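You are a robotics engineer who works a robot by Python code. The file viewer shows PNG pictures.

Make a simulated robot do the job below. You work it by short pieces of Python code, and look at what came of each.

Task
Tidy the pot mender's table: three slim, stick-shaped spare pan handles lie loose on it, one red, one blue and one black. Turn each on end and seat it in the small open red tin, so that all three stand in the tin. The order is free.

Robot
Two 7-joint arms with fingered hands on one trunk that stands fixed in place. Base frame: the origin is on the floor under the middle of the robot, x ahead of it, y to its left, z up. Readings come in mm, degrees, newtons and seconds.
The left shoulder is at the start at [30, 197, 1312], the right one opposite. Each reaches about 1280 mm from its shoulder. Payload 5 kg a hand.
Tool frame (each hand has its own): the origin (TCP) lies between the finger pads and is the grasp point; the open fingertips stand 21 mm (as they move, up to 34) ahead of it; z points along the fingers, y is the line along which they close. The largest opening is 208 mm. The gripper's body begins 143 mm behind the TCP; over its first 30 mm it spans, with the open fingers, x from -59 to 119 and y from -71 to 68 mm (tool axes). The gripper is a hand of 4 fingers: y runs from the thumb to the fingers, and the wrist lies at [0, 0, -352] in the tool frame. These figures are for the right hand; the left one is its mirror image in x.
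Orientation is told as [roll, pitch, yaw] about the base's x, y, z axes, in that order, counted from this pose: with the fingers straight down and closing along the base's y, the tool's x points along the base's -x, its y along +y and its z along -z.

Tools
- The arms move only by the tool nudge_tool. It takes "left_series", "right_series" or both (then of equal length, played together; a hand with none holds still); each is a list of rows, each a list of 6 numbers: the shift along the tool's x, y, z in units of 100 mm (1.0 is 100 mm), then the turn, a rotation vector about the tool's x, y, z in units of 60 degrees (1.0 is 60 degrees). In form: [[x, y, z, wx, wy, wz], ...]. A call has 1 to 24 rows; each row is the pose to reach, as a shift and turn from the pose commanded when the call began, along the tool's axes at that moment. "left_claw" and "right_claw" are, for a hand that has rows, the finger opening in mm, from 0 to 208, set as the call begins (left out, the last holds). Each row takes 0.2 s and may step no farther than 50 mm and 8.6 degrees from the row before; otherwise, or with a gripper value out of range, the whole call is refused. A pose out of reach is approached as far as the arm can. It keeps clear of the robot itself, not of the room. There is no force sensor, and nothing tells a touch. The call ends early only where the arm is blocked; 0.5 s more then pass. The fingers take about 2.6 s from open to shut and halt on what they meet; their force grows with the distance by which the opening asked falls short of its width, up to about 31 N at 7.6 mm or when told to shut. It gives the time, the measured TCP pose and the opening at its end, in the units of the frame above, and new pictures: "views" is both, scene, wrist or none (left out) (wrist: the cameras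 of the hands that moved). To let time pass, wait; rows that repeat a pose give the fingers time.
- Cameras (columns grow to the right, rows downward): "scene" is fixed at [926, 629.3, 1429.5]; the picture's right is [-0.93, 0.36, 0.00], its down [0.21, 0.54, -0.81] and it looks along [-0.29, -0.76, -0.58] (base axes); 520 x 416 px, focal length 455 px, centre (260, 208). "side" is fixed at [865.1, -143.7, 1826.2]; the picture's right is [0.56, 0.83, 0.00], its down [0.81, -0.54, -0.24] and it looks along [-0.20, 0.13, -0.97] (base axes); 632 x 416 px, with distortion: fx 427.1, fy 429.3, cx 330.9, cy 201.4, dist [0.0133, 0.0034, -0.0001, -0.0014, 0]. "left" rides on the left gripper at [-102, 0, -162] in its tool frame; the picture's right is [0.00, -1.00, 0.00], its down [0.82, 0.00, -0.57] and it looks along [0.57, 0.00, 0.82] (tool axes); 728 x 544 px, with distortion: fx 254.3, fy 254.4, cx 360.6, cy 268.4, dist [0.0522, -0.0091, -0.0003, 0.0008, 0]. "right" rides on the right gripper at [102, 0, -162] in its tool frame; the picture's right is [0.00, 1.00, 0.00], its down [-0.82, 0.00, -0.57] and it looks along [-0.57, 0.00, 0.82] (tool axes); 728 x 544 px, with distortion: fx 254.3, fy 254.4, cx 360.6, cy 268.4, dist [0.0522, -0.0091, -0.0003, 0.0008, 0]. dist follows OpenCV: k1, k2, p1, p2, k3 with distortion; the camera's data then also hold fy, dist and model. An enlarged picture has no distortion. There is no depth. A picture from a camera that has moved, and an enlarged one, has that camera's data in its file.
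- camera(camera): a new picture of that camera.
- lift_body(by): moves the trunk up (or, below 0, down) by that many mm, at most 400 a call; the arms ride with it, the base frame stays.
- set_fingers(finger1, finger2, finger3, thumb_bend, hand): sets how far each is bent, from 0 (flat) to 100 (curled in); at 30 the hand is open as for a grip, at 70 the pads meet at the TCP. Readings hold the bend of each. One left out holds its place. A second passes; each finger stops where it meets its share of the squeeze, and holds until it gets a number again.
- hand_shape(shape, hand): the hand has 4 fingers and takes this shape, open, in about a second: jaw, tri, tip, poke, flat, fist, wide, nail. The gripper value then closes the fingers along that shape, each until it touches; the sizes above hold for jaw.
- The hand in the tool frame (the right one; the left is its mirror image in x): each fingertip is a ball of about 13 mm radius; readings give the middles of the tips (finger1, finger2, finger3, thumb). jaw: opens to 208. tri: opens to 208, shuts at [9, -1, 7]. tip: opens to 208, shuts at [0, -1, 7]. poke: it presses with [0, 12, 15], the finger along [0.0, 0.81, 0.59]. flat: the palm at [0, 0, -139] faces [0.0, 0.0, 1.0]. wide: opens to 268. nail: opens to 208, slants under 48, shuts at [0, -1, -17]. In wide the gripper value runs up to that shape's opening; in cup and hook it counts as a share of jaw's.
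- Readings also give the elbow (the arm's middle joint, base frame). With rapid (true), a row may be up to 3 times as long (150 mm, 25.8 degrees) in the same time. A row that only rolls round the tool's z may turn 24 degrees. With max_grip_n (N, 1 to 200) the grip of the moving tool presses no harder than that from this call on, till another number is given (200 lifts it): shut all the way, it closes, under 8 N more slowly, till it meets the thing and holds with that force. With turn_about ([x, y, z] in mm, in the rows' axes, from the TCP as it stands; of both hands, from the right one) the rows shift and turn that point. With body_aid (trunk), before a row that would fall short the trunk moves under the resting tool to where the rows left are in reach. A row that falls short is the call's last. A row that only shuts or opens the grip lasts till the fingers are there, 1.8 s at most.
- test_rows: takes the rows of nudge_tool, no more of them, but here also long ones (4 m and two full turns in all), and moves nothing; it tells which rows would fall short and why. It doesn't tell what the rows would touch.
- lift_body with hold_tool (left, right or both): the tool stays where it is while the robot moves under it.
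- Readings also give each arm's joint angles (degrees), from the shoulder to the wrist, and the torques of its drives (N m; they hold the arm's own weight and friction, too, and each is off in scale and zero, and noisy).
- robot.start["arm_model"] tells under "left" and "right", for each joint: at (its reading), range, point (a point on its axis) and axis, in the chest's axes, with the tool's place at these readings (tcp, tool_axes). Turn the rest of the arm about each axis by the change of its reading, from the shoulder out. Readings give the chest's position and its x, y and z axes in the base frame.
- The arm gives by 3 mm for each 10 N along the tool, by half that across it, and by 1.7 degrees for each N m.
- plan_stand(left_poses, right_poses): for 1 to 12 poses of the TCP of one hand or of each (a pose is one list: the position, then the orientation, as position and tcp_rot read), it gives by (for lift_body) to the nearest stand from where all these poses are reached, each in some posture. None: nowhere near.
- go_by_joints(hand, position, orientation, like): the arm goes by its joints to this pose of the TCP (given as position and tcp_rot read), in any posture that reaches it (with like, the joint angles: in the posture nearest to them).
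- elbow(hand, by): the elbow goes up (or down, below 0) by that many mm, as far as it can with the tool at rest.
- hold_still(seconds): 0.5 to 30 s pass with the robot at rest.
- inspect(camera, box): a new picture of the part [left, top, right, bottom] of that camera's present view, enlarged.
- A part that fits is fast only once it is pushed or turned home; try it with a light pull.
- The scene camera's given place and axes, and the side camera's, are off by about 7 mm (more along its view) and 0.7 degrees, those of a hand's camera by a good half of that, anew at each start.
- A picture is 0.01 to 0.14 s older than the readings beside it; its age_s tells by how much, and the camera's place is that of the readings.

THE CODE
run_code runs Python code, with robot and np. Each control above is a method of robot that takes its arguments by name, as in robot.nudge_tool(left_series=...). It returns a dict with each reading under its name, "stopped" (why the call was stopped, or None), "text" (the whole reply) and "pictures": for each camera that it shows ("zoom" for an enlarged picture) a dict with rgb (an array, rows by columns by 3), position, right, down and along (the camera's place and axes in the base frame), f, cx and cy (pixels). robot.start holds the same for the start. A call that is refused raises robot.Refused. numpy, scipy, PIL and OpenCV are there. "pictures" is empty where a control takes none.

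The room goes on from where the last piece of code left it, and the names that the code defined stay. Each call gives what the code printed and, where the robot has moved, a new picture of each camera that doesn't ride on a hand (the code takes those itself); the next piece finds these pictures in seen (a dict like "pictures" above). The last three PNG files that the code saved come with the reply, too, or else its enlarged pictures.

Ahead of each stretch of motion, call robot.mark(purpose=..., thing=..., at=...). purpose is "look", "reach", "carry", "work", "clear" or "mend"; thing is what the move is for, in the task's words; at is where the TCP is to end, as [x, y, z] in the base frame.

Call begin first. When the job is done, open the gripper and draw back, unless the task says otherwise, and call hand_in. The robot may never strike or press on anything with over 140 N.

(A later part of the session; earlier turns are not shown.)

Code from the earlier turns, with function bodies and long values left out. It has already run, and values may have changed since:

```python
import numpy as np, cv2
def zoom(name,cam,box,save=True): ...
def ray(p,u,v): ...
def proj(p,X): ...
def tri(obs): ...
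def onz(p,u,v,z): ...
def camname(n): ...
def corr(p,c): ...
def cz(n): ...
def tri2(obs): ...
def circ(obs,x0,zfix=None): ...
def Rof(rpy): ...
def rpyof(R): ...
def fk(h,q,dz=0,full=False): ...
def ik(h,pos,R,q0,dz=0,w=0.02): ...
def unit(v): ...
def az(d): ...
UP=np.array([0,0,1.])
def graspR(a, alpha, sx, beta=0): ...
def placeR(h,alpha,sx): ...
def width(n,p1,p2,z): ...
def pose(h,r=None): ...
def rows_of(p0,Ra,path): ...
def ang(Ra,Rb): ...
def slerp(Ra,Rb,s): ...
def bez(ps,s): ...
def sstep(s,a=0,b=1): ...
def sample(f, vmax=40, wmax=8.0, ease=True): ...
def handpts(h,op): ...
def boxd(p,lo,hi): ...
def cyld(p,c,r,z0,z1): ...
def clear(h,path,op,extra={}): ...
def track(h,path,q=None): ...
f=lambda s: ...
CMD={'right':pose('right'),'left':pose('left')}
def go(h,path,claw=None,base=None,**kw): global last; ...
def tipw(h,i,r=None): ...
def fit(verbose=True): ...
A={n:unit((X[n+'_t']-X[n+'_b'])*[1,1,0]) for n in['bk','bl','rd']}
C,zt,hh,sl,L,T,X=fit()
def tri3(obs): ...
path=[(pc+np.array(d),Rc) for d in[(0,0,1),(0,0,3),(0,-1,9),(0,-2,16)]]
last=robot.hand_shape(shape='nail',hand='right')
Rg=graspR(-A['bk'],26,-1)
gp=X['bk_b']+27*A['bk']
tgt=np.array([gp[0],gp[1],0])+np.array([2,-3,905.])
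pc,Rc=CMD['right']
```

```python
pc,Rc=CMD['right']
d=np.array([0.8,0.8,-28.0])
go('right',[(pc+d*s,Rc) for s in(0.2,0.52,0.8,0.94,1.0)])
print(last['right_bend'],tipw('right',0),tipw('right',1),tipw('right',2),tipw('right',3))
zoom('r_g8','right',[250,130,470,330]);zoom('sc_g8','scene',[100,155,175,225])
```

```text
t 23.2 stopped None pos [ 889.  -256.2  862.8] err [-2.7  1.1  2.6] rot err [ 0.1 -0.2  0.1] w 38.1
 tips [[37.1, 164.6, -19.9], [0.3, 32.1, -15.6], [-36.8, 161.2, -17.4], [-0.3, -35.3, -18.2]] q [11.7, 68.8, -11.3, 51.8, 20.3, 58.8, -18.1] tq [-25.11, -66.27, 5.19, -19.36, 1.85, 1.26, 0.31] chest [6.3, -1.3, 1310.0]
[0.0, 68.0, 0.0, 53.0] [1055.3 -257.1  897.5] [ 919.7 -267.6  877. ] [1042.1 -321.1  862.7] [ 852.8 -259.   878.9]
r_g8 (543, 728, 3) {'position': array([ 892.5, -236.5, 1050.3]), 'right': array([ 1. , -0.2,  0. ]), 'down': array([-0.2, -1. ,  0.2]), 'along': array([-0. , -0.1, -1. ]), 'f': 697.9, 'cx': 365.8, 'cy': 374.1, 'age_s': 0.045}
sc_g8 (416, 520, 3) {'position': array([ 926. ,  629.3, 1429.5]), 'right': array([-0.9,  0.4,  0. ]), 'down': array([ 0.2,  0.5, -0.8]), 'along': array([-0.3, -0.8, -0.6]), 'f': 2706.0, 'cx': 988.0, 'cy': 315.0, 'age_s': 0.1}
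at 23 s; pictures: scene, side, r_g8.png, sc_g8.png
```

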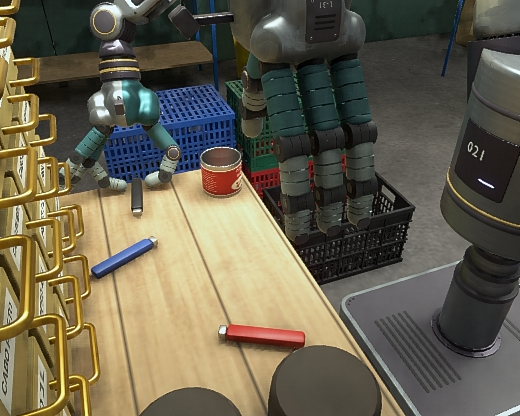

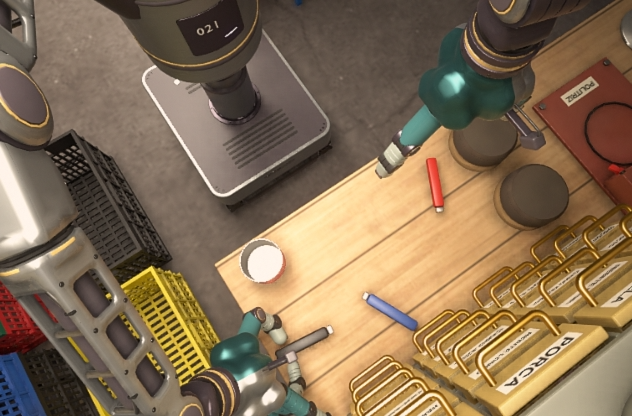

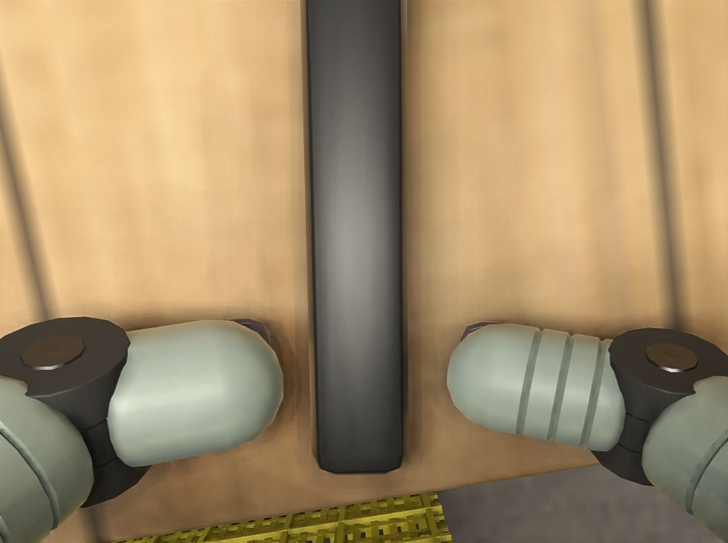

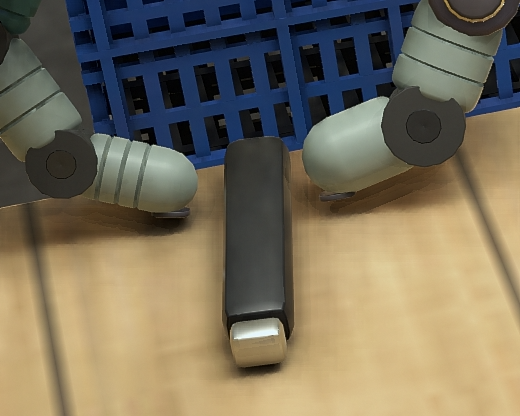

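```python
pc,Rc=CMD['right']
pn=pc+np.array([-0.5,0,-2.3])
go('right',[(pn,Rc)]*4,claw=0,max_grip_n=10)
print(last['right_bend'],tipw('right',1),tipw('right',3))
zoom('r_g8','right',[250,130,470,330]);zoom('sc_g8','scene',[100,155,175,225])
```

```text
t 24.5 stopped None pos [ 889.7 -255.1  860. ] err [-1.5  2.2  2.1] rot err [-0.  -0.2  0.1] w 20.4
 tips [[37.1, 159.8, -14.8], [0.4, 20.2, -16.0], [-36.2, 158.7, -15.3], [0.7, -27.9, -19.1]] q [11.6, 68.9, -11.3, 51.8, 20.3, 58.7, -18.0] tq [-23.89, -65.15, 4.63, -19.12, 1.67, 0.86, -0.01] chest [6.2, -1.3, 1310.0]
[3.0, 72.0, 3.0, 55.0] [ 908.6 -264.8  874.6] [ 860.9 -258.5  877.4]
r_g8 (543, 728, 3) {'position': array([ 893.4, -236.4, 1050.4]), 'right': array([ 1. , -0.2, -0. ]), 'down': array([-0.2, -1. ,  0.2]), 'along': array([-0. , -0.2, -1. ]), 'f': 697.9, 'cx': 365.8, 'cy': 374.1, 'age_s': 0.018}
sc_g8 (416, 520, 3) {'position': array([ 926. ,  629.3, 1429.5]), 'right': array([-0.9,  0.4,  0. ]), 'down': array([ 0.2,  0.5, -0.8]), 'along': array([-0.3, -0.8, -0.6]), 'f': 2706.0, 'cx': 988.0, 'cy': 315.0, 'age_s': 0.074}
at 25 s; pictures: scene, side, r_g8.png, sc_g8.png
```

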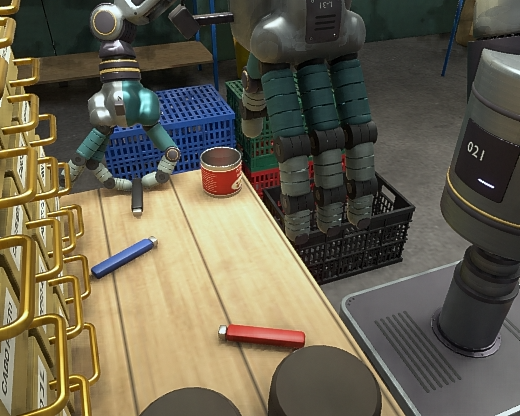

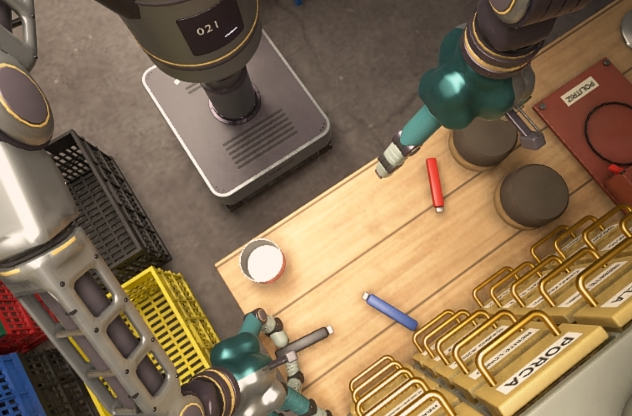

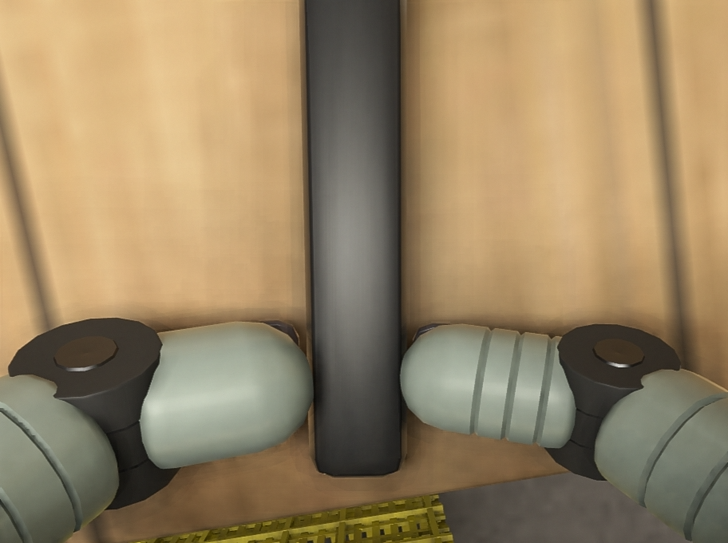

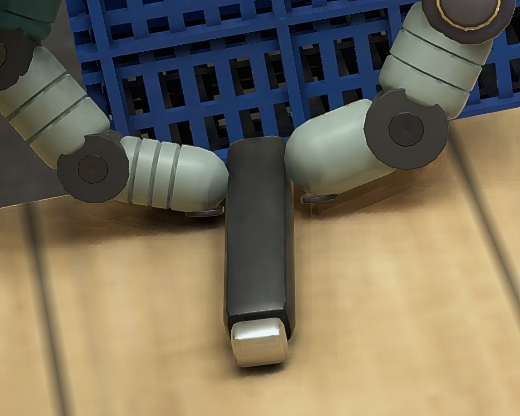

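```python
robot.mark(purpose="carry",thing="black pan handle",at=[730,-200,962])
pc,Rc=CMD['right']
path=[(pc+np.array(d),Rc) for d in[(0,0,3),(0,0,9),(0,0,17),(0,0,25),(-1,0,33)]]
go('right',path)
print(last['right_bend'],tipw('right',1),tipw('right',3))
zoom('r_g8','right',[250,100,470,330]);zoom('sc_g8','scene',[100,145,175,225]);zoom('side_g8','side',[255,305,365,395])
```

```text
t 26.0 stopped None pos [ 887.8 -256.3  891.5] err [-2.4  1.   0.6] rot err [-0.2 -0.3  0.1] w 18.2
 tips [[36.6, 123.7, 6.0], [0.4, 20.2, -16.0], [-37.1, 125.0, 5.6], [0.2, -27.1, -18.5]] q [10.7, 65.9, -11.4, 54.0, 19.9, 59.1, -17.3] tq [-25.04, -66.88, 6.69, -19.19, 1.77, 1.5, 0.17] chest [6.2, -1.2, 1310.0]
[25.0, 72.0, 25.0, 56.0] [ 906.7 -265.9  906.2] [ 859.7 -260.   908.1]
r_g8 (543, 728, 3) {'position': array([ 890.6, -234.3, 1081. ]), 'right': array([ 1. , -0.2,  0. ]), 'down': array([-0.2, -1. ,  0.2]), 'along': array([-0. , -0.2, -1. ]), 'f': 609.9, 'cx': 365.6, 'cy': 395.4, 'age_s': 0.026}
sc_g8 (416, 520, 3) {'position': array([ 926. ,  629.3, 1429.5]), 'right': array([-0.9,  0.4,  0. ]), 'down': array([ 0.2,  0.5, -0.8]), 'along': array([-0.3, -0.8, -0.6]), 'f': 2367.8, 'cx': 897.0, 'cy': 327.6, 'age_s': 0.114}
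side_g8 (415, 632, 3) {'position': array([ 865.1, -143.7, 1826.2]), 'right': array([0.6, 0.8, 0. ]), 'down': array([ 0.8, -0.5, -0.2]), 'along': array([-0.2,  0.1, -1. ]), 'f': 1985.9, 'cx': 412.6, 'cy': -478.5, 'age_s': 0.112}
at 26 s; pictures: scene, side, r_g8.png, sc_g8.png, side_g8.png
```

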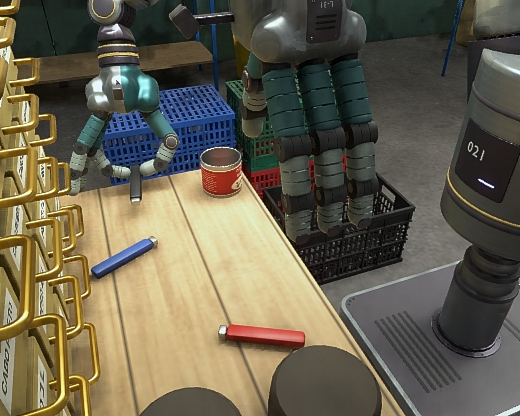

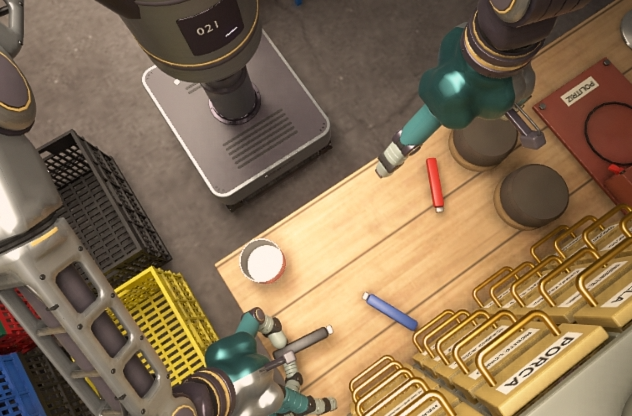

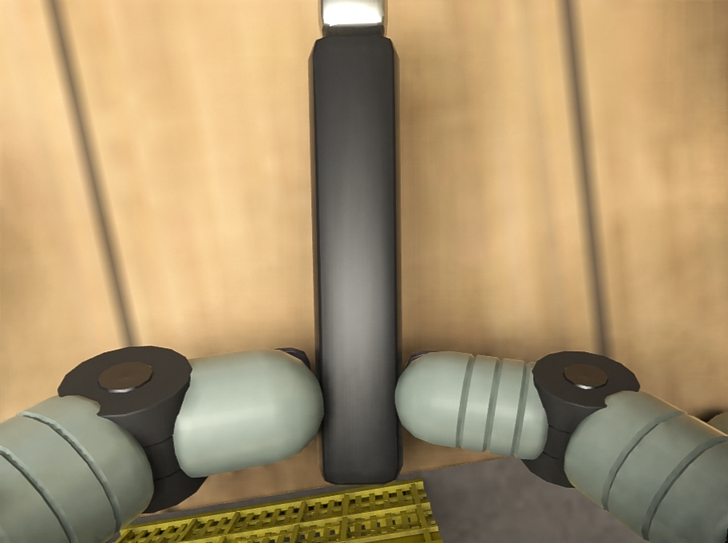

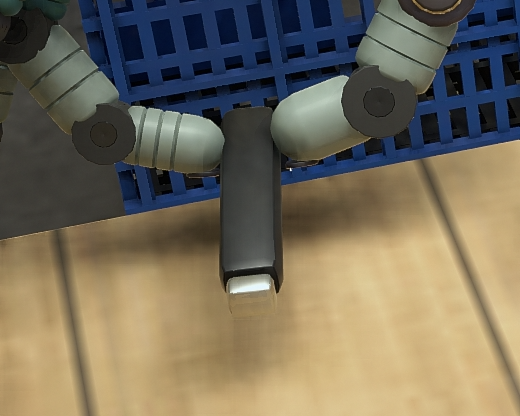

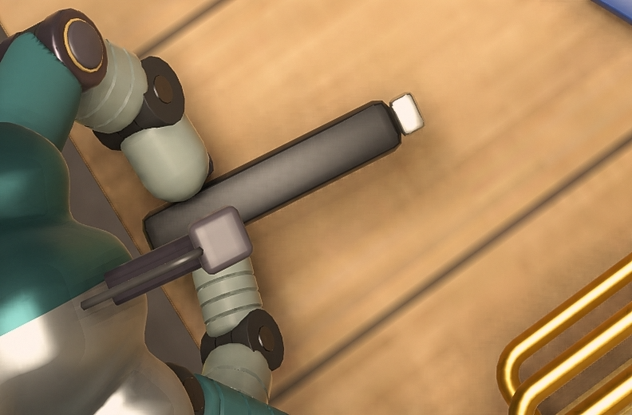

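```python
zoom('r_h1','right',[290,60,430,180])
t_,e1=tri3([('sc_g8',252,295),('side_g8',407,113),('r_g8',353,10)])
b_,e2=tri3([('r_g8',362,480),('side_g8',151,238)])
print(t_,e1,b_,e2,np.linalg.norm(t_-b_))
p,R=pose('right')
print('tool',R.T@(t_-p),R.T@(b_-p))
```

```text
r_h1 (543, 728, 3) {'position': array([ 890.6, -234.3, 1081. ]), 'right': array([ 1. , -0.2,  0. ]), 'down': array([-0.2, -1. ,  0.2]), 'along': array([-0. , -0.2, -1. ]), 'f': 1202.4, 'cx': 367.0, 'cy': 956.2, 'age_s': 0.026}
[ 900.  -162.6  897.4] [0.6 0.5 0.6] [ 881.2 -287.5  897.9] [0.8 0.8] 126.32031172060864
tool [87.6 -2.2 35.9] [-25.8  -1.8 -19.7]
at 26 s; pictures: r_h1.png
```

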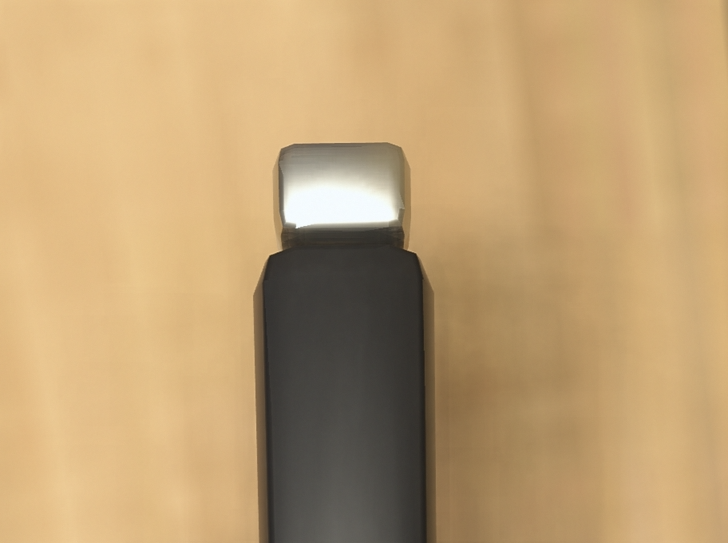

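```python
def handpts(h,op,idle=(124,6)):
    m=1 if h=='right' else -1;S=[]
    def seg(a,b,r0,r1,nm):
        for s in np.linspace(0,1,5): S.append((np.array(a)*(1-s)+np.array(b)*s,r0*(1-s)+r1*s,nm))
    for x in(37,-37):
        seg((x,52,-150),(x,163,-19),20,14,'idle%+d'%x)
        if HOLD[0]: seg((x,52,-150),(x,112,-70),20,19,'idle%+d'%x);seg((x,112,-70),(x,124,6),19,14,'idle%+d'%x)
    y=op/2+14;z=-17 if op<48 else 7
    for sg,nm in((1,'f2'),(-1,'thumb')):
        seg((0,sg*52,-150),(0,sg*max(85,y),-80),20,20,nm);seg((0,sg*max(85,y),-80),(0,sg*(y+33),z-12),19,16,nm);seg((0,sg*(y+33),z-12),(0,sg*y,z),16,14,nm+'tip')
    for x in(-35,35):
        for yy in(-43,43):
            for zz in(-165,-200): S.append((np.array([x,yy,zz]),28,'body'))
    for zz in(-240,-290,-352): S.append((np.array([0,0,zz]),60,'wrist'))
    S.append((np.array([m*102,0,-168]),26,'cam'))
    if HOLD[0]: seg(HOLD[0][0],HOLD[0][1],14,14,'handle')
    return S
HOLD=[None]
def toolfor(d_t,n_t,h):
    # tool rotation such that handle axis d_t (toward lower end) points down and n_t (far face normal) along h
    d=unit(d_t);n=unit(n_t-d*(n_t@d))
    return np.array([-UP,h,np.cross(-UP,h)]).T@np.array([d,n,np.cross(d,n)])
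floor=zt+4.4
d_t=np.array([np.cos(np.radians(28)),0,np.sin(np.radians(28))]);ax_t=np.array([2.5,-2.2,-12.]);low_t=ax_t+104*d_t
HOLD[0]=(ax_t-15*d_t,low_t-12*d_t)
spot_bk=np.append(T[:2],0)+23*az(20)
for hz in(0,10,20):
    Rp=toolfor(d_t,np.array([0,0,1.]),az(hz))
    ph=spot_bk+[0,0,T[2]+16]-Rp@low_t
    pc,Rc=CMD['right']
    f=lambda s:(bez([pc,pc+[-25,-5,110],ph+[50,-25,35],ph],s),slerp(Rc,Rp,sstep(s,0.03,1)*.6+.4*s))
    path=sample(f);print(hz,len(path),ph,clear('right',path,24))
    tr=track('right',path);print(tr[::2],tr[-1])
    pd=spot_bk+[0,0,floor]-Rp@low_t
    print(robot.test_rows(right_series=rows_of(pc,Rc,path+[(pd,Rp)]))['text'])
```

```text
0 17 [ 737.9 -192.6 1057.1] {'table': (18.7, 'idle-37', 0), 'tin': (14.0, 'handle', 16), 'pulls': (-12.3, 'idle+37', 3), 'drawers': (3.4, 'idle+37', 1), 'cab': (9.8, 'idle+37', 0)}
[[  9.6  64.7 -12.   54.9  18.6  58.8 -18.1   0. ]
 [  3.1  54.1 -13.9  71.2  12.3  46.7 -24.8   0. ]
 [ -3.4  47.  -16.5  84.3   5.3  34.2 -29.4   0. ]
 [-11.2  42.  -21.4  96.2  -2.4  21.1 -31.9   0. ]
 [-21.9  39.9 -30.7 107.   -9.1   7.1 -33.8   0. ]
 [-33.9  41.6 -42.6 117.  -11.3  -8.4 -38.6   0. ]
 [-42.4  46.  -51.3 125.9 -10.3 -25.4 -46.4   0. ]
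 [-46.1  52.3 -55.5 133.5  -8.9 -44.2 -54.8   0. ]
 [-46.1  59.2 -55.9 138.6  -7.  -60.4 -60.9   0. ]] [-46.1  59.2 -55.9 138.6  -7.  -60.4 -60.9   0. ]
every row is in reach
right fingertips at the last pose, as now bent (base frame): [[724.0, -67.0, 930.0], [722.0, -171.0, 973.0], [759.0, -66.0, 996.0], [719.0, -218.0, 975.0]]
10 18 [ 737.4 -190.6 1057.1] {'table': (18.7, 'idle-37', 0), 'tin': (14.0, 'handle', 17), 'pulls': (-12.3, 'idle+37', 3), 'drawers': (3.0, 'idle+37', 1), 'cab': (9.5, 'idle+37', 0)}
[[  9.7  64.7 -11.9  55.   18.7  58.7 -18.4   0. ]
 [  4.4  54.3 -12.7  71.   13.   46.7 -26.5   0. ]
 [ -0.4  47.  -13.8  83.8   6.8  34.4 -32.9   0. ]
 [ -5.4  41.4 -16.   95.3   0.   21.6 -37.8   0. ]
 [-11.8  37.7 -20.9 105.8  -6.7   8.3 -41.9   0. ]
 [-19.9  36.3 -28.8 115.3 -11.2  -6.2 -47.6   0. ]
 [-26.2  36.9 -35.9 123.6 -13.2 -21.6 -56.3   0. ]
 [-28.8  39.1 -40.1 130.7 -15.6 -38.1 -66.1   0. ]
 [-28.3  43.7 -42.5 136.3 -18.9 -56.  -76.2   0. ]] [-27.6  45.7 -42.8 137.7 -19.7 -61.3 -78.9   0. ]
every row is in reach
right fingertips at the last pose, as now bent (base frame): [[702.0, -69.0, 930.0], [718.0, -172.0, 973.0], [736.0, -62.0, 996.0], [724.0, -219.0, 975.0]]
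20 19 [ 736.5 -188.7 1057.1] {'table': (18.7, 'idle-37', 0), 'tin': (14.0, 'handle', 18), 'pulls': (-12.3, 'idle+37', 3), 'drawers': (2.7, 'idle+37', 1), 'cab': (9.2, 'idle+37', 0)}
[[  9.8  64.7 -11.7  55.   18.7  58.6 -18.7   0. ]
 [  5.6  54.5 -11.7  70.7  13.7  46.9 -28.    0. ]
 [  2.4  47.1 -11.3  83.1   8.4  34.9 -36.1   0. ]
 [ -0.   41.3 -11.1  94.2   2.5  22.6 -43.3   0. ]
 [ -2.1  36.8 -11.5 104.2  -3.8  10.1 -49.8   0. ]
 [ -4.4  33.7 -13.3 113.1 -10.2  -2.7 -56.3   0. ]
 [ -6.3  32.  -16.2 120.8 -16.1 -15.9 -64.    0. ]
 [ -6.8  31.9 -18.9 127.  -22.  -29.3 -73.1   0. ]
 [ -5.7  33.4 -21.3 131.8 -28.7 -42.7 -83.1   0. ]
 [ -4.   36.4 -23.1 134.7 -33.9 -53.6 -91.8   0. ]] [ -4.   36.4 -23.1 134.7 -33.9 -53.6 -91.8   0. ]
every row is in reach
right fingertips at the last pose, as now bent (base frame): [[681.0, -75.0, 930.0], [714.0, -174.0, 973.0], [713.0, -62.0, 995.0], [728.0, -219.0, 975.0]]
at 26 s; pictures: scene, side
```

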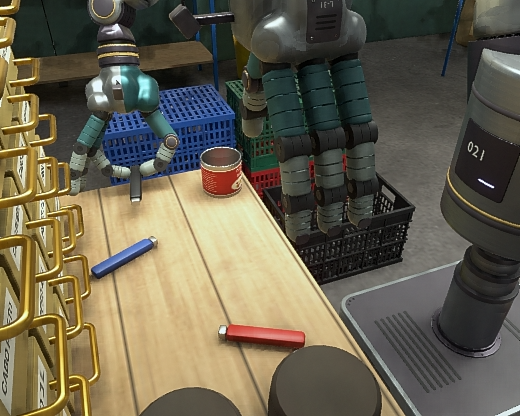

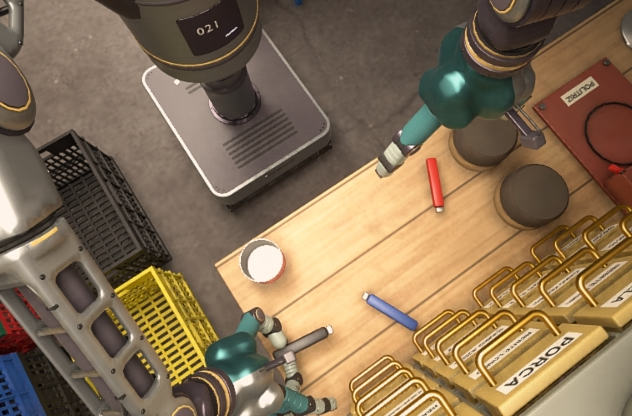

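```python
Rp=toolfor(d_t,np.array([0,0,1.]),az(20))
ph=spot_bk+[0,0,T[2]+18]-Rp@low_t
pc,Rc=CMD['right']
f=lambda s:(bez([pc,pc+[-100,-12,85],ph+[45,-35,25],ph],s),slerp(Rc,Rp,sstep(s,0.0,1)*.75+.25*s*s))
path=sample(f,vmax=30);print(len(path),clear('right',path,24))
for i in range(0,8): print(i,path[i][0],clear('right',[path[i]],24))
print(robot.test_rows(right_series=rows_of(pc,Rc,path))['text'])
```

```text
20 {'table': (6.3, 'idle-37', 0), 'tin': (16.0, 'handle', 19), 'pulls': (17.8, 'idle+37', 3), 'drawers': (24.8, 'idle+37', 1), 'cab': (17.6, 'idle+37', 0)}
0 [ 879.5 -258.4  900.4] {'table': (6.3, 'idle-37', 0), 'tin': (56.9, 'thumb', 0), 'pulls': (33.3, 'idle+37', 0), 'drawers': (24.9, 'idle+37', 0), 'cab': (17.6, 'idle+37', 0)}
1 [ 859.3 -259.2  920.6] {'table': (31.3, 'idle-37', 0), 'tin': (48.9, 'thumb', 0), 'pulls': (32.5, 'idle+37', 0), 'drawers': (24.8, 'idle+37', 0), 'cab': (27.9, 'idle+37', 0)}
2 [ 841.7 -258.3  941.4] {'table': (63.0, 'idle-37', 0), 'tin': (42.1, 'thumbtip', 0), 'pulls': (26.1, 'idle+37', 0), 'drawers': (33.1, 'idle+37', 0), 'cab': (44.9, 'idle+37', 0)}
3 [ 829.4 -256.4  957.8] {'tin': (41.3, 'thumb', 0), 'pulls': (17.8, 'idle+37', 0), 'drawers': (50.2, 'idle+37', 0), 'cab': (64.2, 'idle+37', 0)}
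4 [ 820.  -254.   971.4] {'tin': (44.6, 'thumbtip', 0), 'pulls': (29.0, 'idle+37', 0), 'drawers': (66.0, 'idle-37', 0)}
5 [ 812.4 -251.3  983.4] {'tin': (39.9, 'handle', 0), 'pulls': (48.1, 'idle+37', 0), 'drawers': (67.5, 'idle-37', 0)}
6 [ 805.8 -248.4  994.1] {'tin': (32.1, 'handle', 0), 'pulls': (44.9, 'idle-37', 0)}
7 [ 799.9 -245.3 1003.9] {'tin': (26.5, 'handle', 0), 'pulls': (52.2, 'idle-37', 0)}
every row is in reach
right fingertips at the last pose, as now bent (base frame): [[681.0, -75.0, 1024.0], [714.0, -174.0, 1067.0], [713.0, -62.0, 1089.0], [728.0, -219.0, 1068.0]]
at 26 s; pictures: scene, side
```

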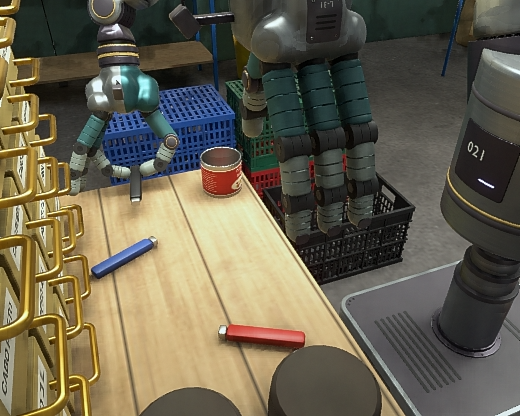

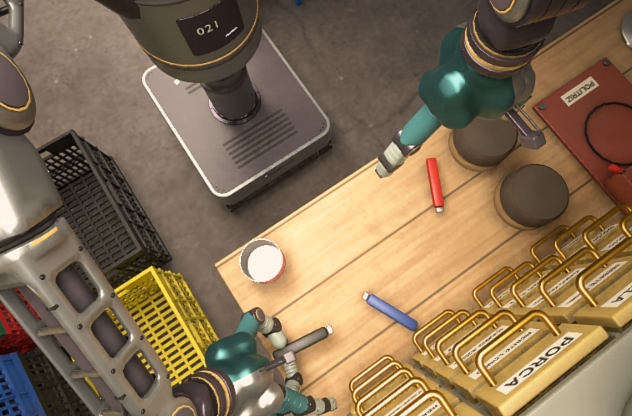

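```python
robot.mark(purpose="carry",thing="black pan handle",at=[736,-189,963])
go('right',path)
print(last['right_bend'])
zoom('r_p1','right',[250,40,470,330]);zoom('sc_p1','scene',[160,70,280,205]);zoom('side_p1','side',[215,215,315,305])
```

```text
t 31.2 stopped None pos [ 734.4 -186.7 1059.2] err [-2.1  2.   0.1] rot err [ 0.1 -0.3 -0.1] w 18.1
 tips [[36.8, 133.2, 1.9], [-0.2, 19.7, -14.9], [-36.9, 132.7, 2.3], [0.0, -27.5, -17.7]] q [-5.3, 35.6, -24.4, 136.0, -34.0, -54.6, -91.6] tq [-17.01, -41.18, 4.71, -9.19, -0.14, -3.85, 0.49] chest [4.4, 0.0, 1310.2]
[20.0, 72.0, 20.0, 56.0]
r_p1 (543, 728, 3) {'position': array([ 553.9, -251.7, 1043.2]), 'right': array([-0.3,  0.9,  0. ]), 'down': array([-0.1, -0. ,  1. ]), 'along': array([0.9, 0.3, 0.1]), 'f': 489.5, 'cx': 365.3, 'cy': 424.5, 'age_s': 0.019}
sc_p1 (416, 520, 3) {'position': array([ 926. ,  629.3, 1429.5]), 'right': array([-0.9,  0.4,  0. ]), 'down': array([ 0.2,  0.5, -0.8]), 'along': array([-0.3, -0.8, -0.6]), 'f': 1403.1, 'cx': 383.3, 'cy': 425.2, 'age_s': 0.074}
side_p1 (415, 632, 3) {'position': array([ 865.1, -143.7, 1826.2]), 'right': array([0.6, 0.8, 0. ]), 'down': array([ 0.8, -0.5, -0.2]), 'along': array([-0.2,  0.1, -1. ]), 'f': 1980.3, 'cx': 620.7, 'cy': -62.6, 'age_s': 0.071}
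at 31 s; pictures: scene, side, r_p1.png, sc_p1.png, side_p1.png
```

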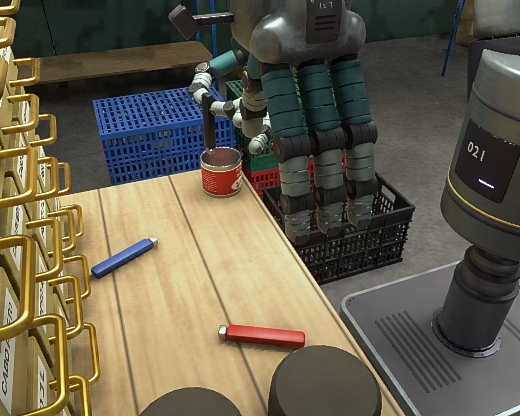

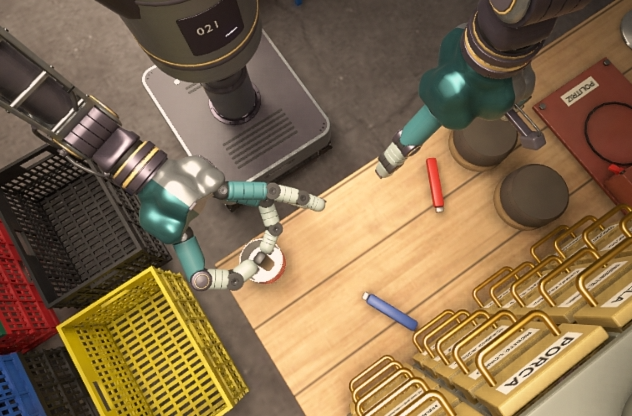

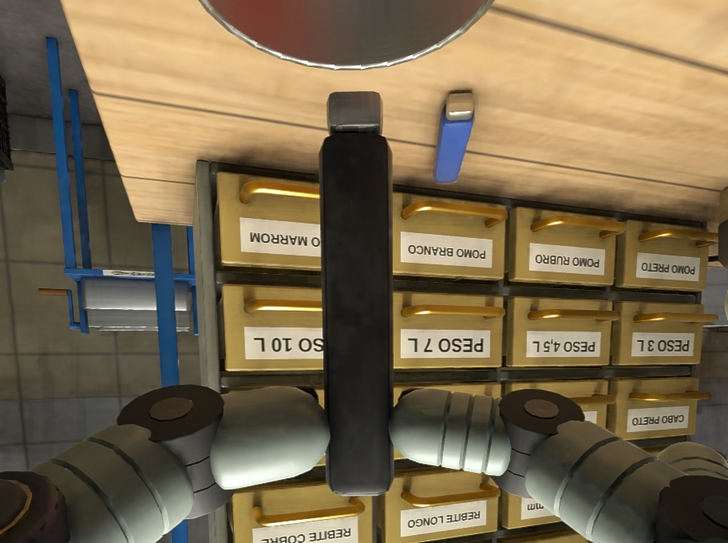

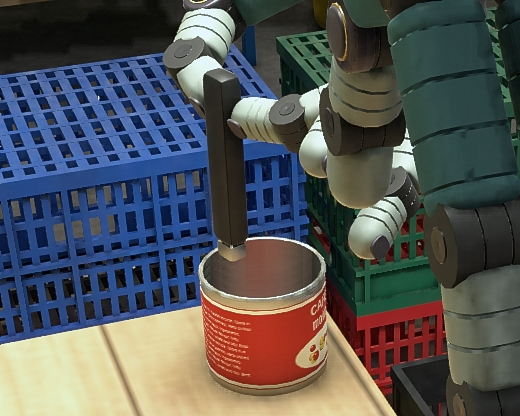

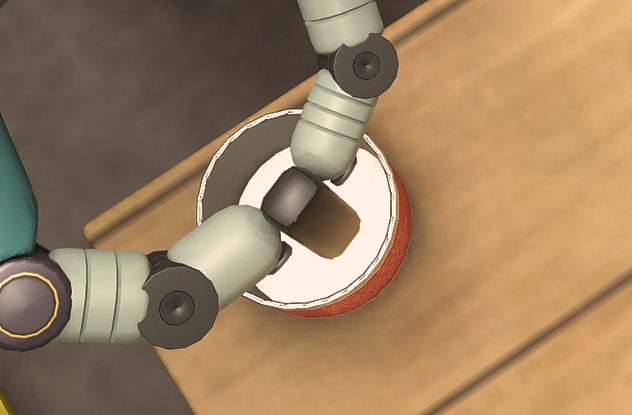

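```python
zoom('sc_p2','scene',[180,85,240,165]);zoom('r_p2','right',[230,0,480,160])
print('tang',tri3([('r_p1',355,113),('sc_p1',232,251)]))
print('butt',tri3([('r_p1',360,485),('sc_p1',221,76),('side_p1',289,196)]))
print('rim',[np.linalg.norm(onz(cz('r_p1'),u,v,T[2])[:2]-T[:2]) for u,v in[(345,70),(250,50),(440,50),(205,10),(488,10)]])
```

```text
sc_p2 (416, 520, 3) {'position': array([ 926. ,  629.3, 1429.5]), 'right': array([-0.9,  0.4,  0. ]), 'down': array([ 0.2,  0.5, -0.8]), 'along': array([-0.3, -0.8, -0.6]), 'f': 2367.8, 'cx': 520.0, 'cy': 639.6, 'age_s': 0.074}
r_p2 (543, 728, 3) {'position': array([ 553.9, -251.7, 1043.2]), 'right': array([-0.3,  0.9,  0. ]), 'down': array([-0.1, -0. ,  1. ]), 'along': array([0.9, 0.3, 0.1]), 'f': 755.3, 'cx': 380.4, 'cy': 791.2, 'age_s': 0.019}
tang (array([ 727.6, -191.8,  963.7]), array([0.7, 0.7]))
butt (array([ 726.4, -192.3, 1089. ]), array([0.8, 0.5, 0.5]))
rim [np.float64(42.54771357376219), np.float64(44.48949685310917), np.float64(44.784195496948975), np.float64(42.8341977842536), np.float64(45.032484011710956)]
at 31 s; pictures: sc_p2.png, r_p2.png
```

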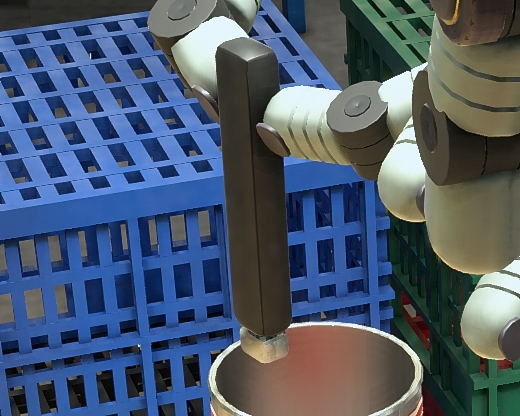

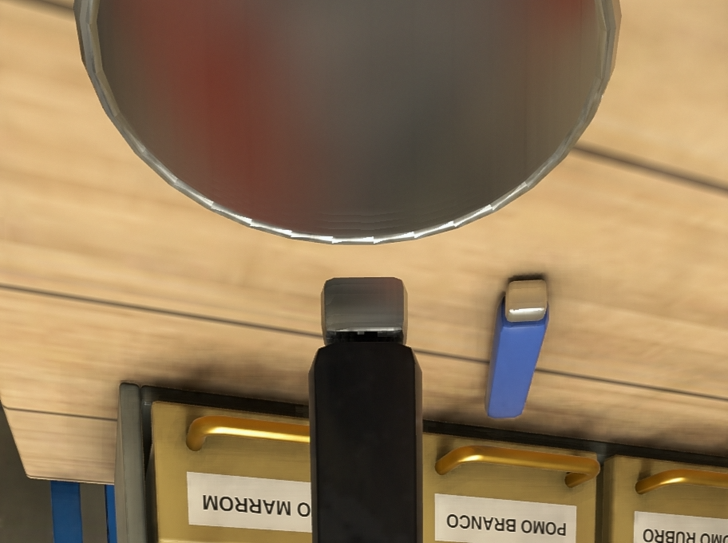

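```python
pc,Rc=CMD['right'];pm0=pose('right')[0]
dxy=np.array([-1.8,-3.0,0])
path=[(pc+dxy*min(1,k/14)+[0,0,-k],Rc) for k in(8,26,48,68,82,90,93,94.5)]
go('right',path)
print('moved',pose('right')[0]-pm0)
zoom('r_p3','right',[200,60,520,330]);zoom('sc_p3','scene',[180,115,260,205]);zoom('side_p3','side',[225,225,305,300])
```

```text
t 33.2 stopped None pos [ 733.5 -190.8  964.7] err [-1.2  0.9  0.1] rot err [ 0.1 -0.3 -0.1] w 17.7
 tips [[37.8, 133.9, 0.4], [-0.2, 19.7, -14.9], [-37.3, 135.2, 1.6], [0.0, -27.5, -17.7]] q [-0.4, 48.8, -23.3, 131.9, -32.8, -64.4, -94.2] tq [-18.37, -46.19, 2.94, -6.35, -0.34, -3.74, 0.35] chest [4.5, -0.1, 1310.3]
moved [ -0.9  -4.1 -94.5]
r_p3 (543, 728, 3) {'position': array([ 553.6, -256.8,  948.8]), 'right': array([-0.3,  0.9,  0. ]), 'down': array([-0.1, -0. ,  1. ]), 'along': array([0.9, 0.3, 0.1]), 'f': 523.5, 'cx': 365.5, 'cy': 416.3, 'age_s': 0.019}
sc_p3 (416, 520, 3) {'position': array([ 926. ,  629.3, 1429.5]), 'right': array([-0.9,  0.4,  0. ]), 'down': array([ 0.2,  0.5, -0.8]), 'along': array([-0.3, -0.8, -0.6]), 'f': 2104.7, 'cx': 444.9, 'cy': 429.9, 'age_s': 0.074}
side_p3 (415, 632, 3) {'position': array([ 865.1, -143.7, 1826.2]), 'right': array([0.6, 0.8, 0. ]), 'down': array([ 0.8, -0.5, -0.2]), 'along': array([-0.2,  0.1, -1. ]), 'f': 2378.1, 'cx': 682.3, 'cy': -130.7, 'age_s': 0.071}
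at 33 s; pictures: scene, side, r_p3.png, sc_p3.png, side_p3.png
```

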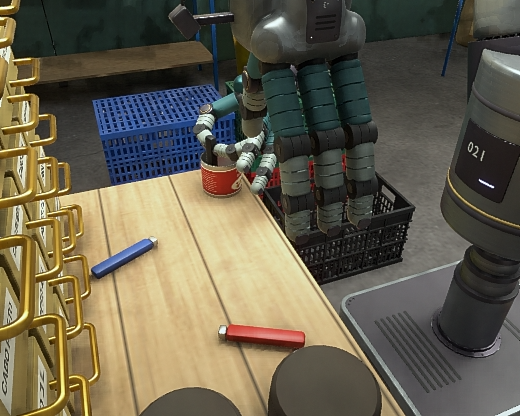

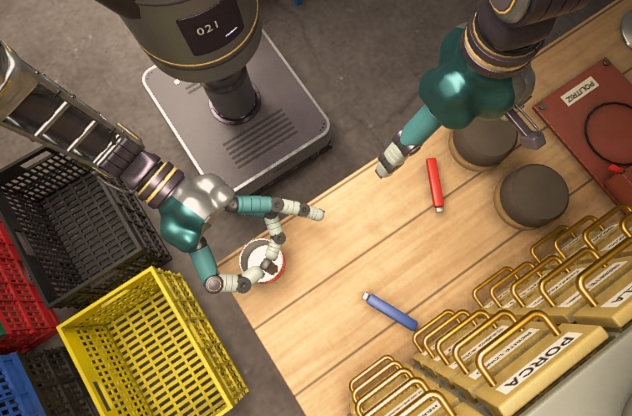

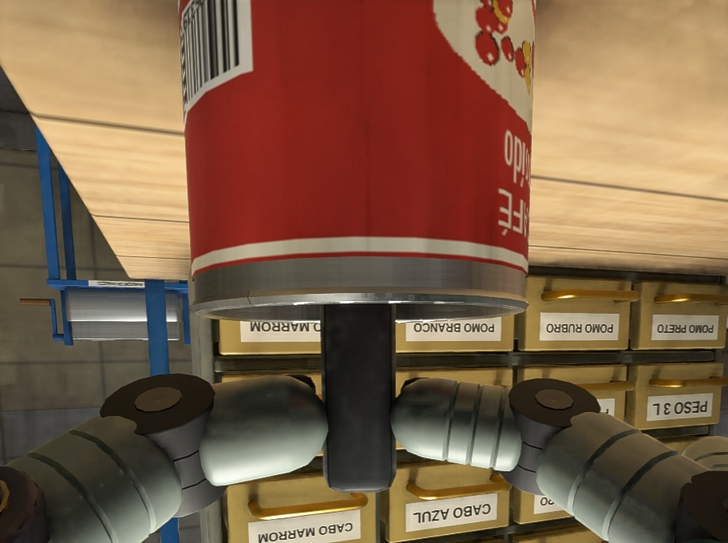

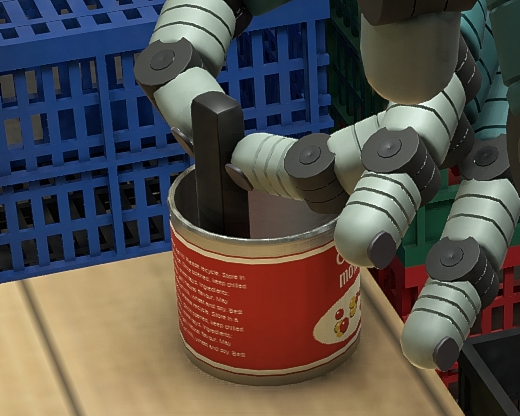

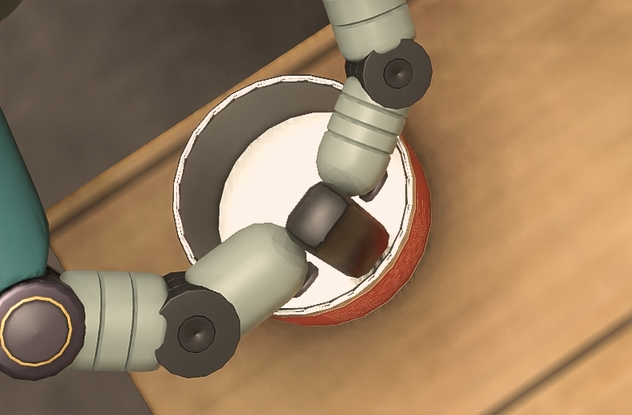

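```python
def onplane(n,u,v,P0,nrm):
    o,d=ray(cz(n),u,v);return o+d*((P0-o)@nrm)/(d@nrm)
hdir=az(20)
b_,e=tri3([('sc_p3',217,102),('side_p3',317,214)]);print('butt',b_,e)
print('butt near edge',onplane('r_p3',360,491,b_-8*hdir,hdir))
c3=np.append(T[:2],0)
print('rim near',onplane('r_p3',360,303,c3-43.5*hdir,hdir),'base near',cz('r_p3')['position'])
zoom('r_p4','right',[230,0,490,230])
```

```text
butt [ 725.2 -196.1  995.6] [0. 0.]
butt near edge [ 717.9 -199.6  995.3]
rim near [ 663.8 -217.9  941.1] base near [ 563.5 -253.2  950.4]
r_p4 (543, 728, 3) {'position': array([ 553.6, -256.8,  948.8]), 'right': array([-0.3,  0.9,  0. ]), 'down': array([-0.1, -0. ,  1. ]), 'along': array([0.9, 0.3, 0.1]), 'f': 630.5, 'cx': 365.7, 'cy': 636.6, 'age_s': 0.019}
at 33 s; pictures: r_p4.png
```

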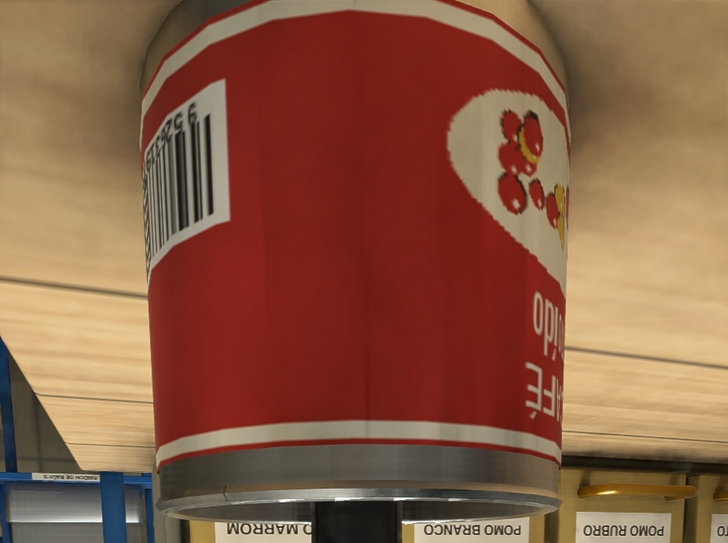

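```python
print('len',onplane('r_p1',360,495,np.array([726.4,-192.3,0])-8.5*hdir,hdir)[2]-onplane('r_p1',355,92,np.array([727.6,-191.8,0])-6.5*hdir,hdir)[2])
pc,Rc=CMD['right']
go('right',[(pc+[0,0,-2],Rc)])
zoom('r_p3','right',[200,60,520,330]);zoom('sc_p3','scene',[180,115,260,205])
```

```text
len 129.88740492289014
t 33.7 stopped None pos [ 734.  -189.5  964.5] err [-0.7  2.2  1.9] rot err [ 0.1 -0.4 -0. ] w 17.7
 tips [[37.8, 133.9, 0.4], [-0.2, 19.7, -14.9], [-37.3, 135.2, 1.6], [0.0, -27.5, -17.7]] q [-0.4, 49.0, -23.3, 131.8, -32.7, -64.5, -94.2] tq [-17.73, -45.31, 2.79, -4.21, -0.35, -3.06, 0.29] chest [4.4, 0.0, 1310.3]
r_p3 (543, 728, 3) {'position': array([ 552.1, -256.1,  948.1]), 'right': array([-0.3,  0.9,  0. ]), 'down': array([-0.1, -0. ,  1. ]), 'along': array([0.9, 0.3, 0.1]), 'f': 523.5, 'cx': 365.5, 'cy': 416.3, 'age_s': 0.038}
sc_p3 (416, 520, 3) {'position': array([ 926. ,  629.3, 1429.5]), 'right': array([-0.9,  0.4,  0. ]), 'down': array([ 0.2,  0.5, -0.8]), 'along': array([-0.3, -0.8, -0.6]), 'f': 2104.7, 'cx': 444.9, 'cy': 429.9, 'age_s': 0.059}
at 34 s; pictures: scene, side, r_p3.png, sc_p3.png
```

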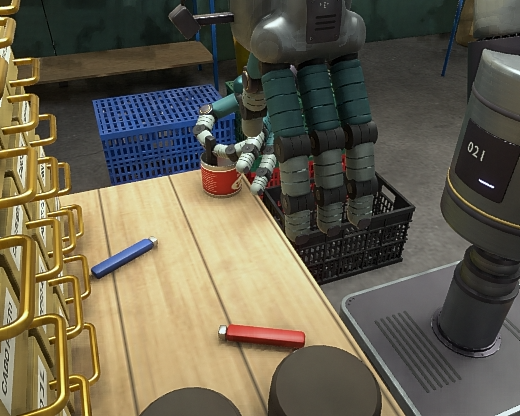

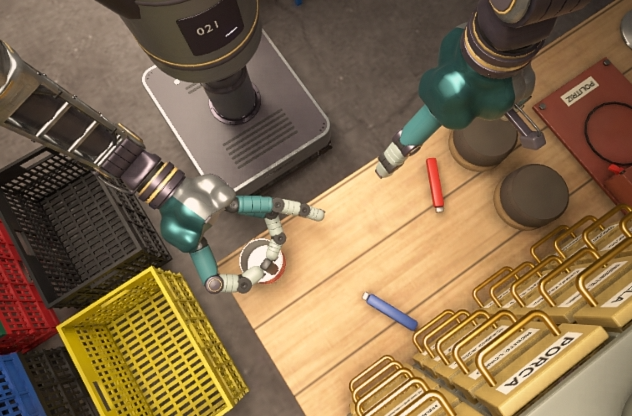

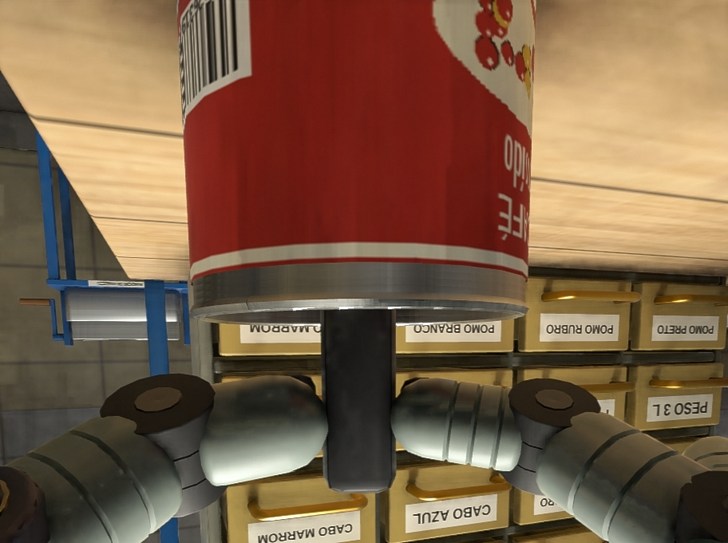

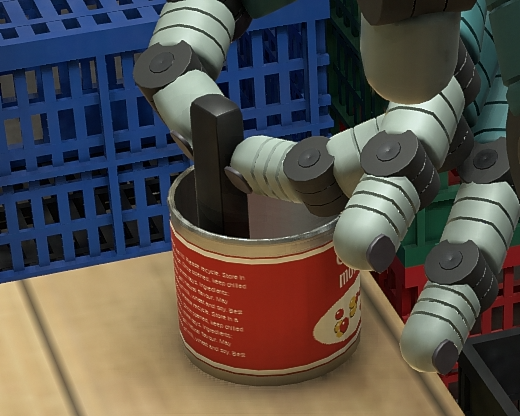

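```python
robot.mark(purpose="clear",thing="black pan handle",at=[700,-205,1040])
pc,Rc=CMD['right']
go('right',[(pc,Rc)],claw=42)
print(last['right_bend'])
zoom('r_p3','right',[200,60,520,330]);zoom('sc_p3','scene',[180,115,260,205]);zoom('side_p3','side',[225,225,305,300])
```

```text
t 35.2 stopped None pos [ 732.1 -191.   962.6] err [-2.6  0.7 -0. ] rot err [ 0.  -0.2 -0.1] w 41.7
 tips [[37.1, 158.8, -14.6], [-0.1, 33.5, -15.8], [-36.9, 164.3, -19.5], [0.2, -37.0, -18.6]] q [-0.4, 49.0, -23.3, 131.8, -32.8, -64.4, -94.2] tq [-18.72, -44.49, 4.47, -5.7, -0.2, -3.72, 0.5] chest [4.5, 0.0, 1310.3]
[2.0, 67.0, 0.0, 52.0]
r_p3 (543, 728, 3) {'position': array([ 551.8, -256.3,  947.8]), 'right': array([-0.3,  0.9,  0. ]), 'down': array([-0.1, -0. ,  1. ]), 'along': array([0.9, 0.3, 0.1]), 'f': 523.5, 'cx': 365.5, 'cy': 416.3, 'age_s': 0.045}
sc_p3 (416, 520, 3) {'position': array([ 926. ,  629.3, 1429.5]), 'right': array([-0.9,  0.4,  0. ]), 'down': array([ 0.2,  0.5, -0.8]), 'along': array([-0.3, -0.8, -0.6]), 'f': 2104.7, 'cx': 444.9, 'cy': 429.9, 'age_s': 0.1}
side_p3 (415, 632, 3) {'position': array([ 865.1, -143.7, 1826.2]), 'right': array([0.6, 0.8, 0. ]), 'down': array([ 0.8, -0.5, -0.2]), 'along': array([-0.2,  0.1, -1. ]), 'f': 2378.1, 'cx': 682.3, 'cy': -130.7, 'age_s': 0.097}
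at 35 s; pictures: scene, side, r_p3.png, sc_p3.png, side_p3.png
```

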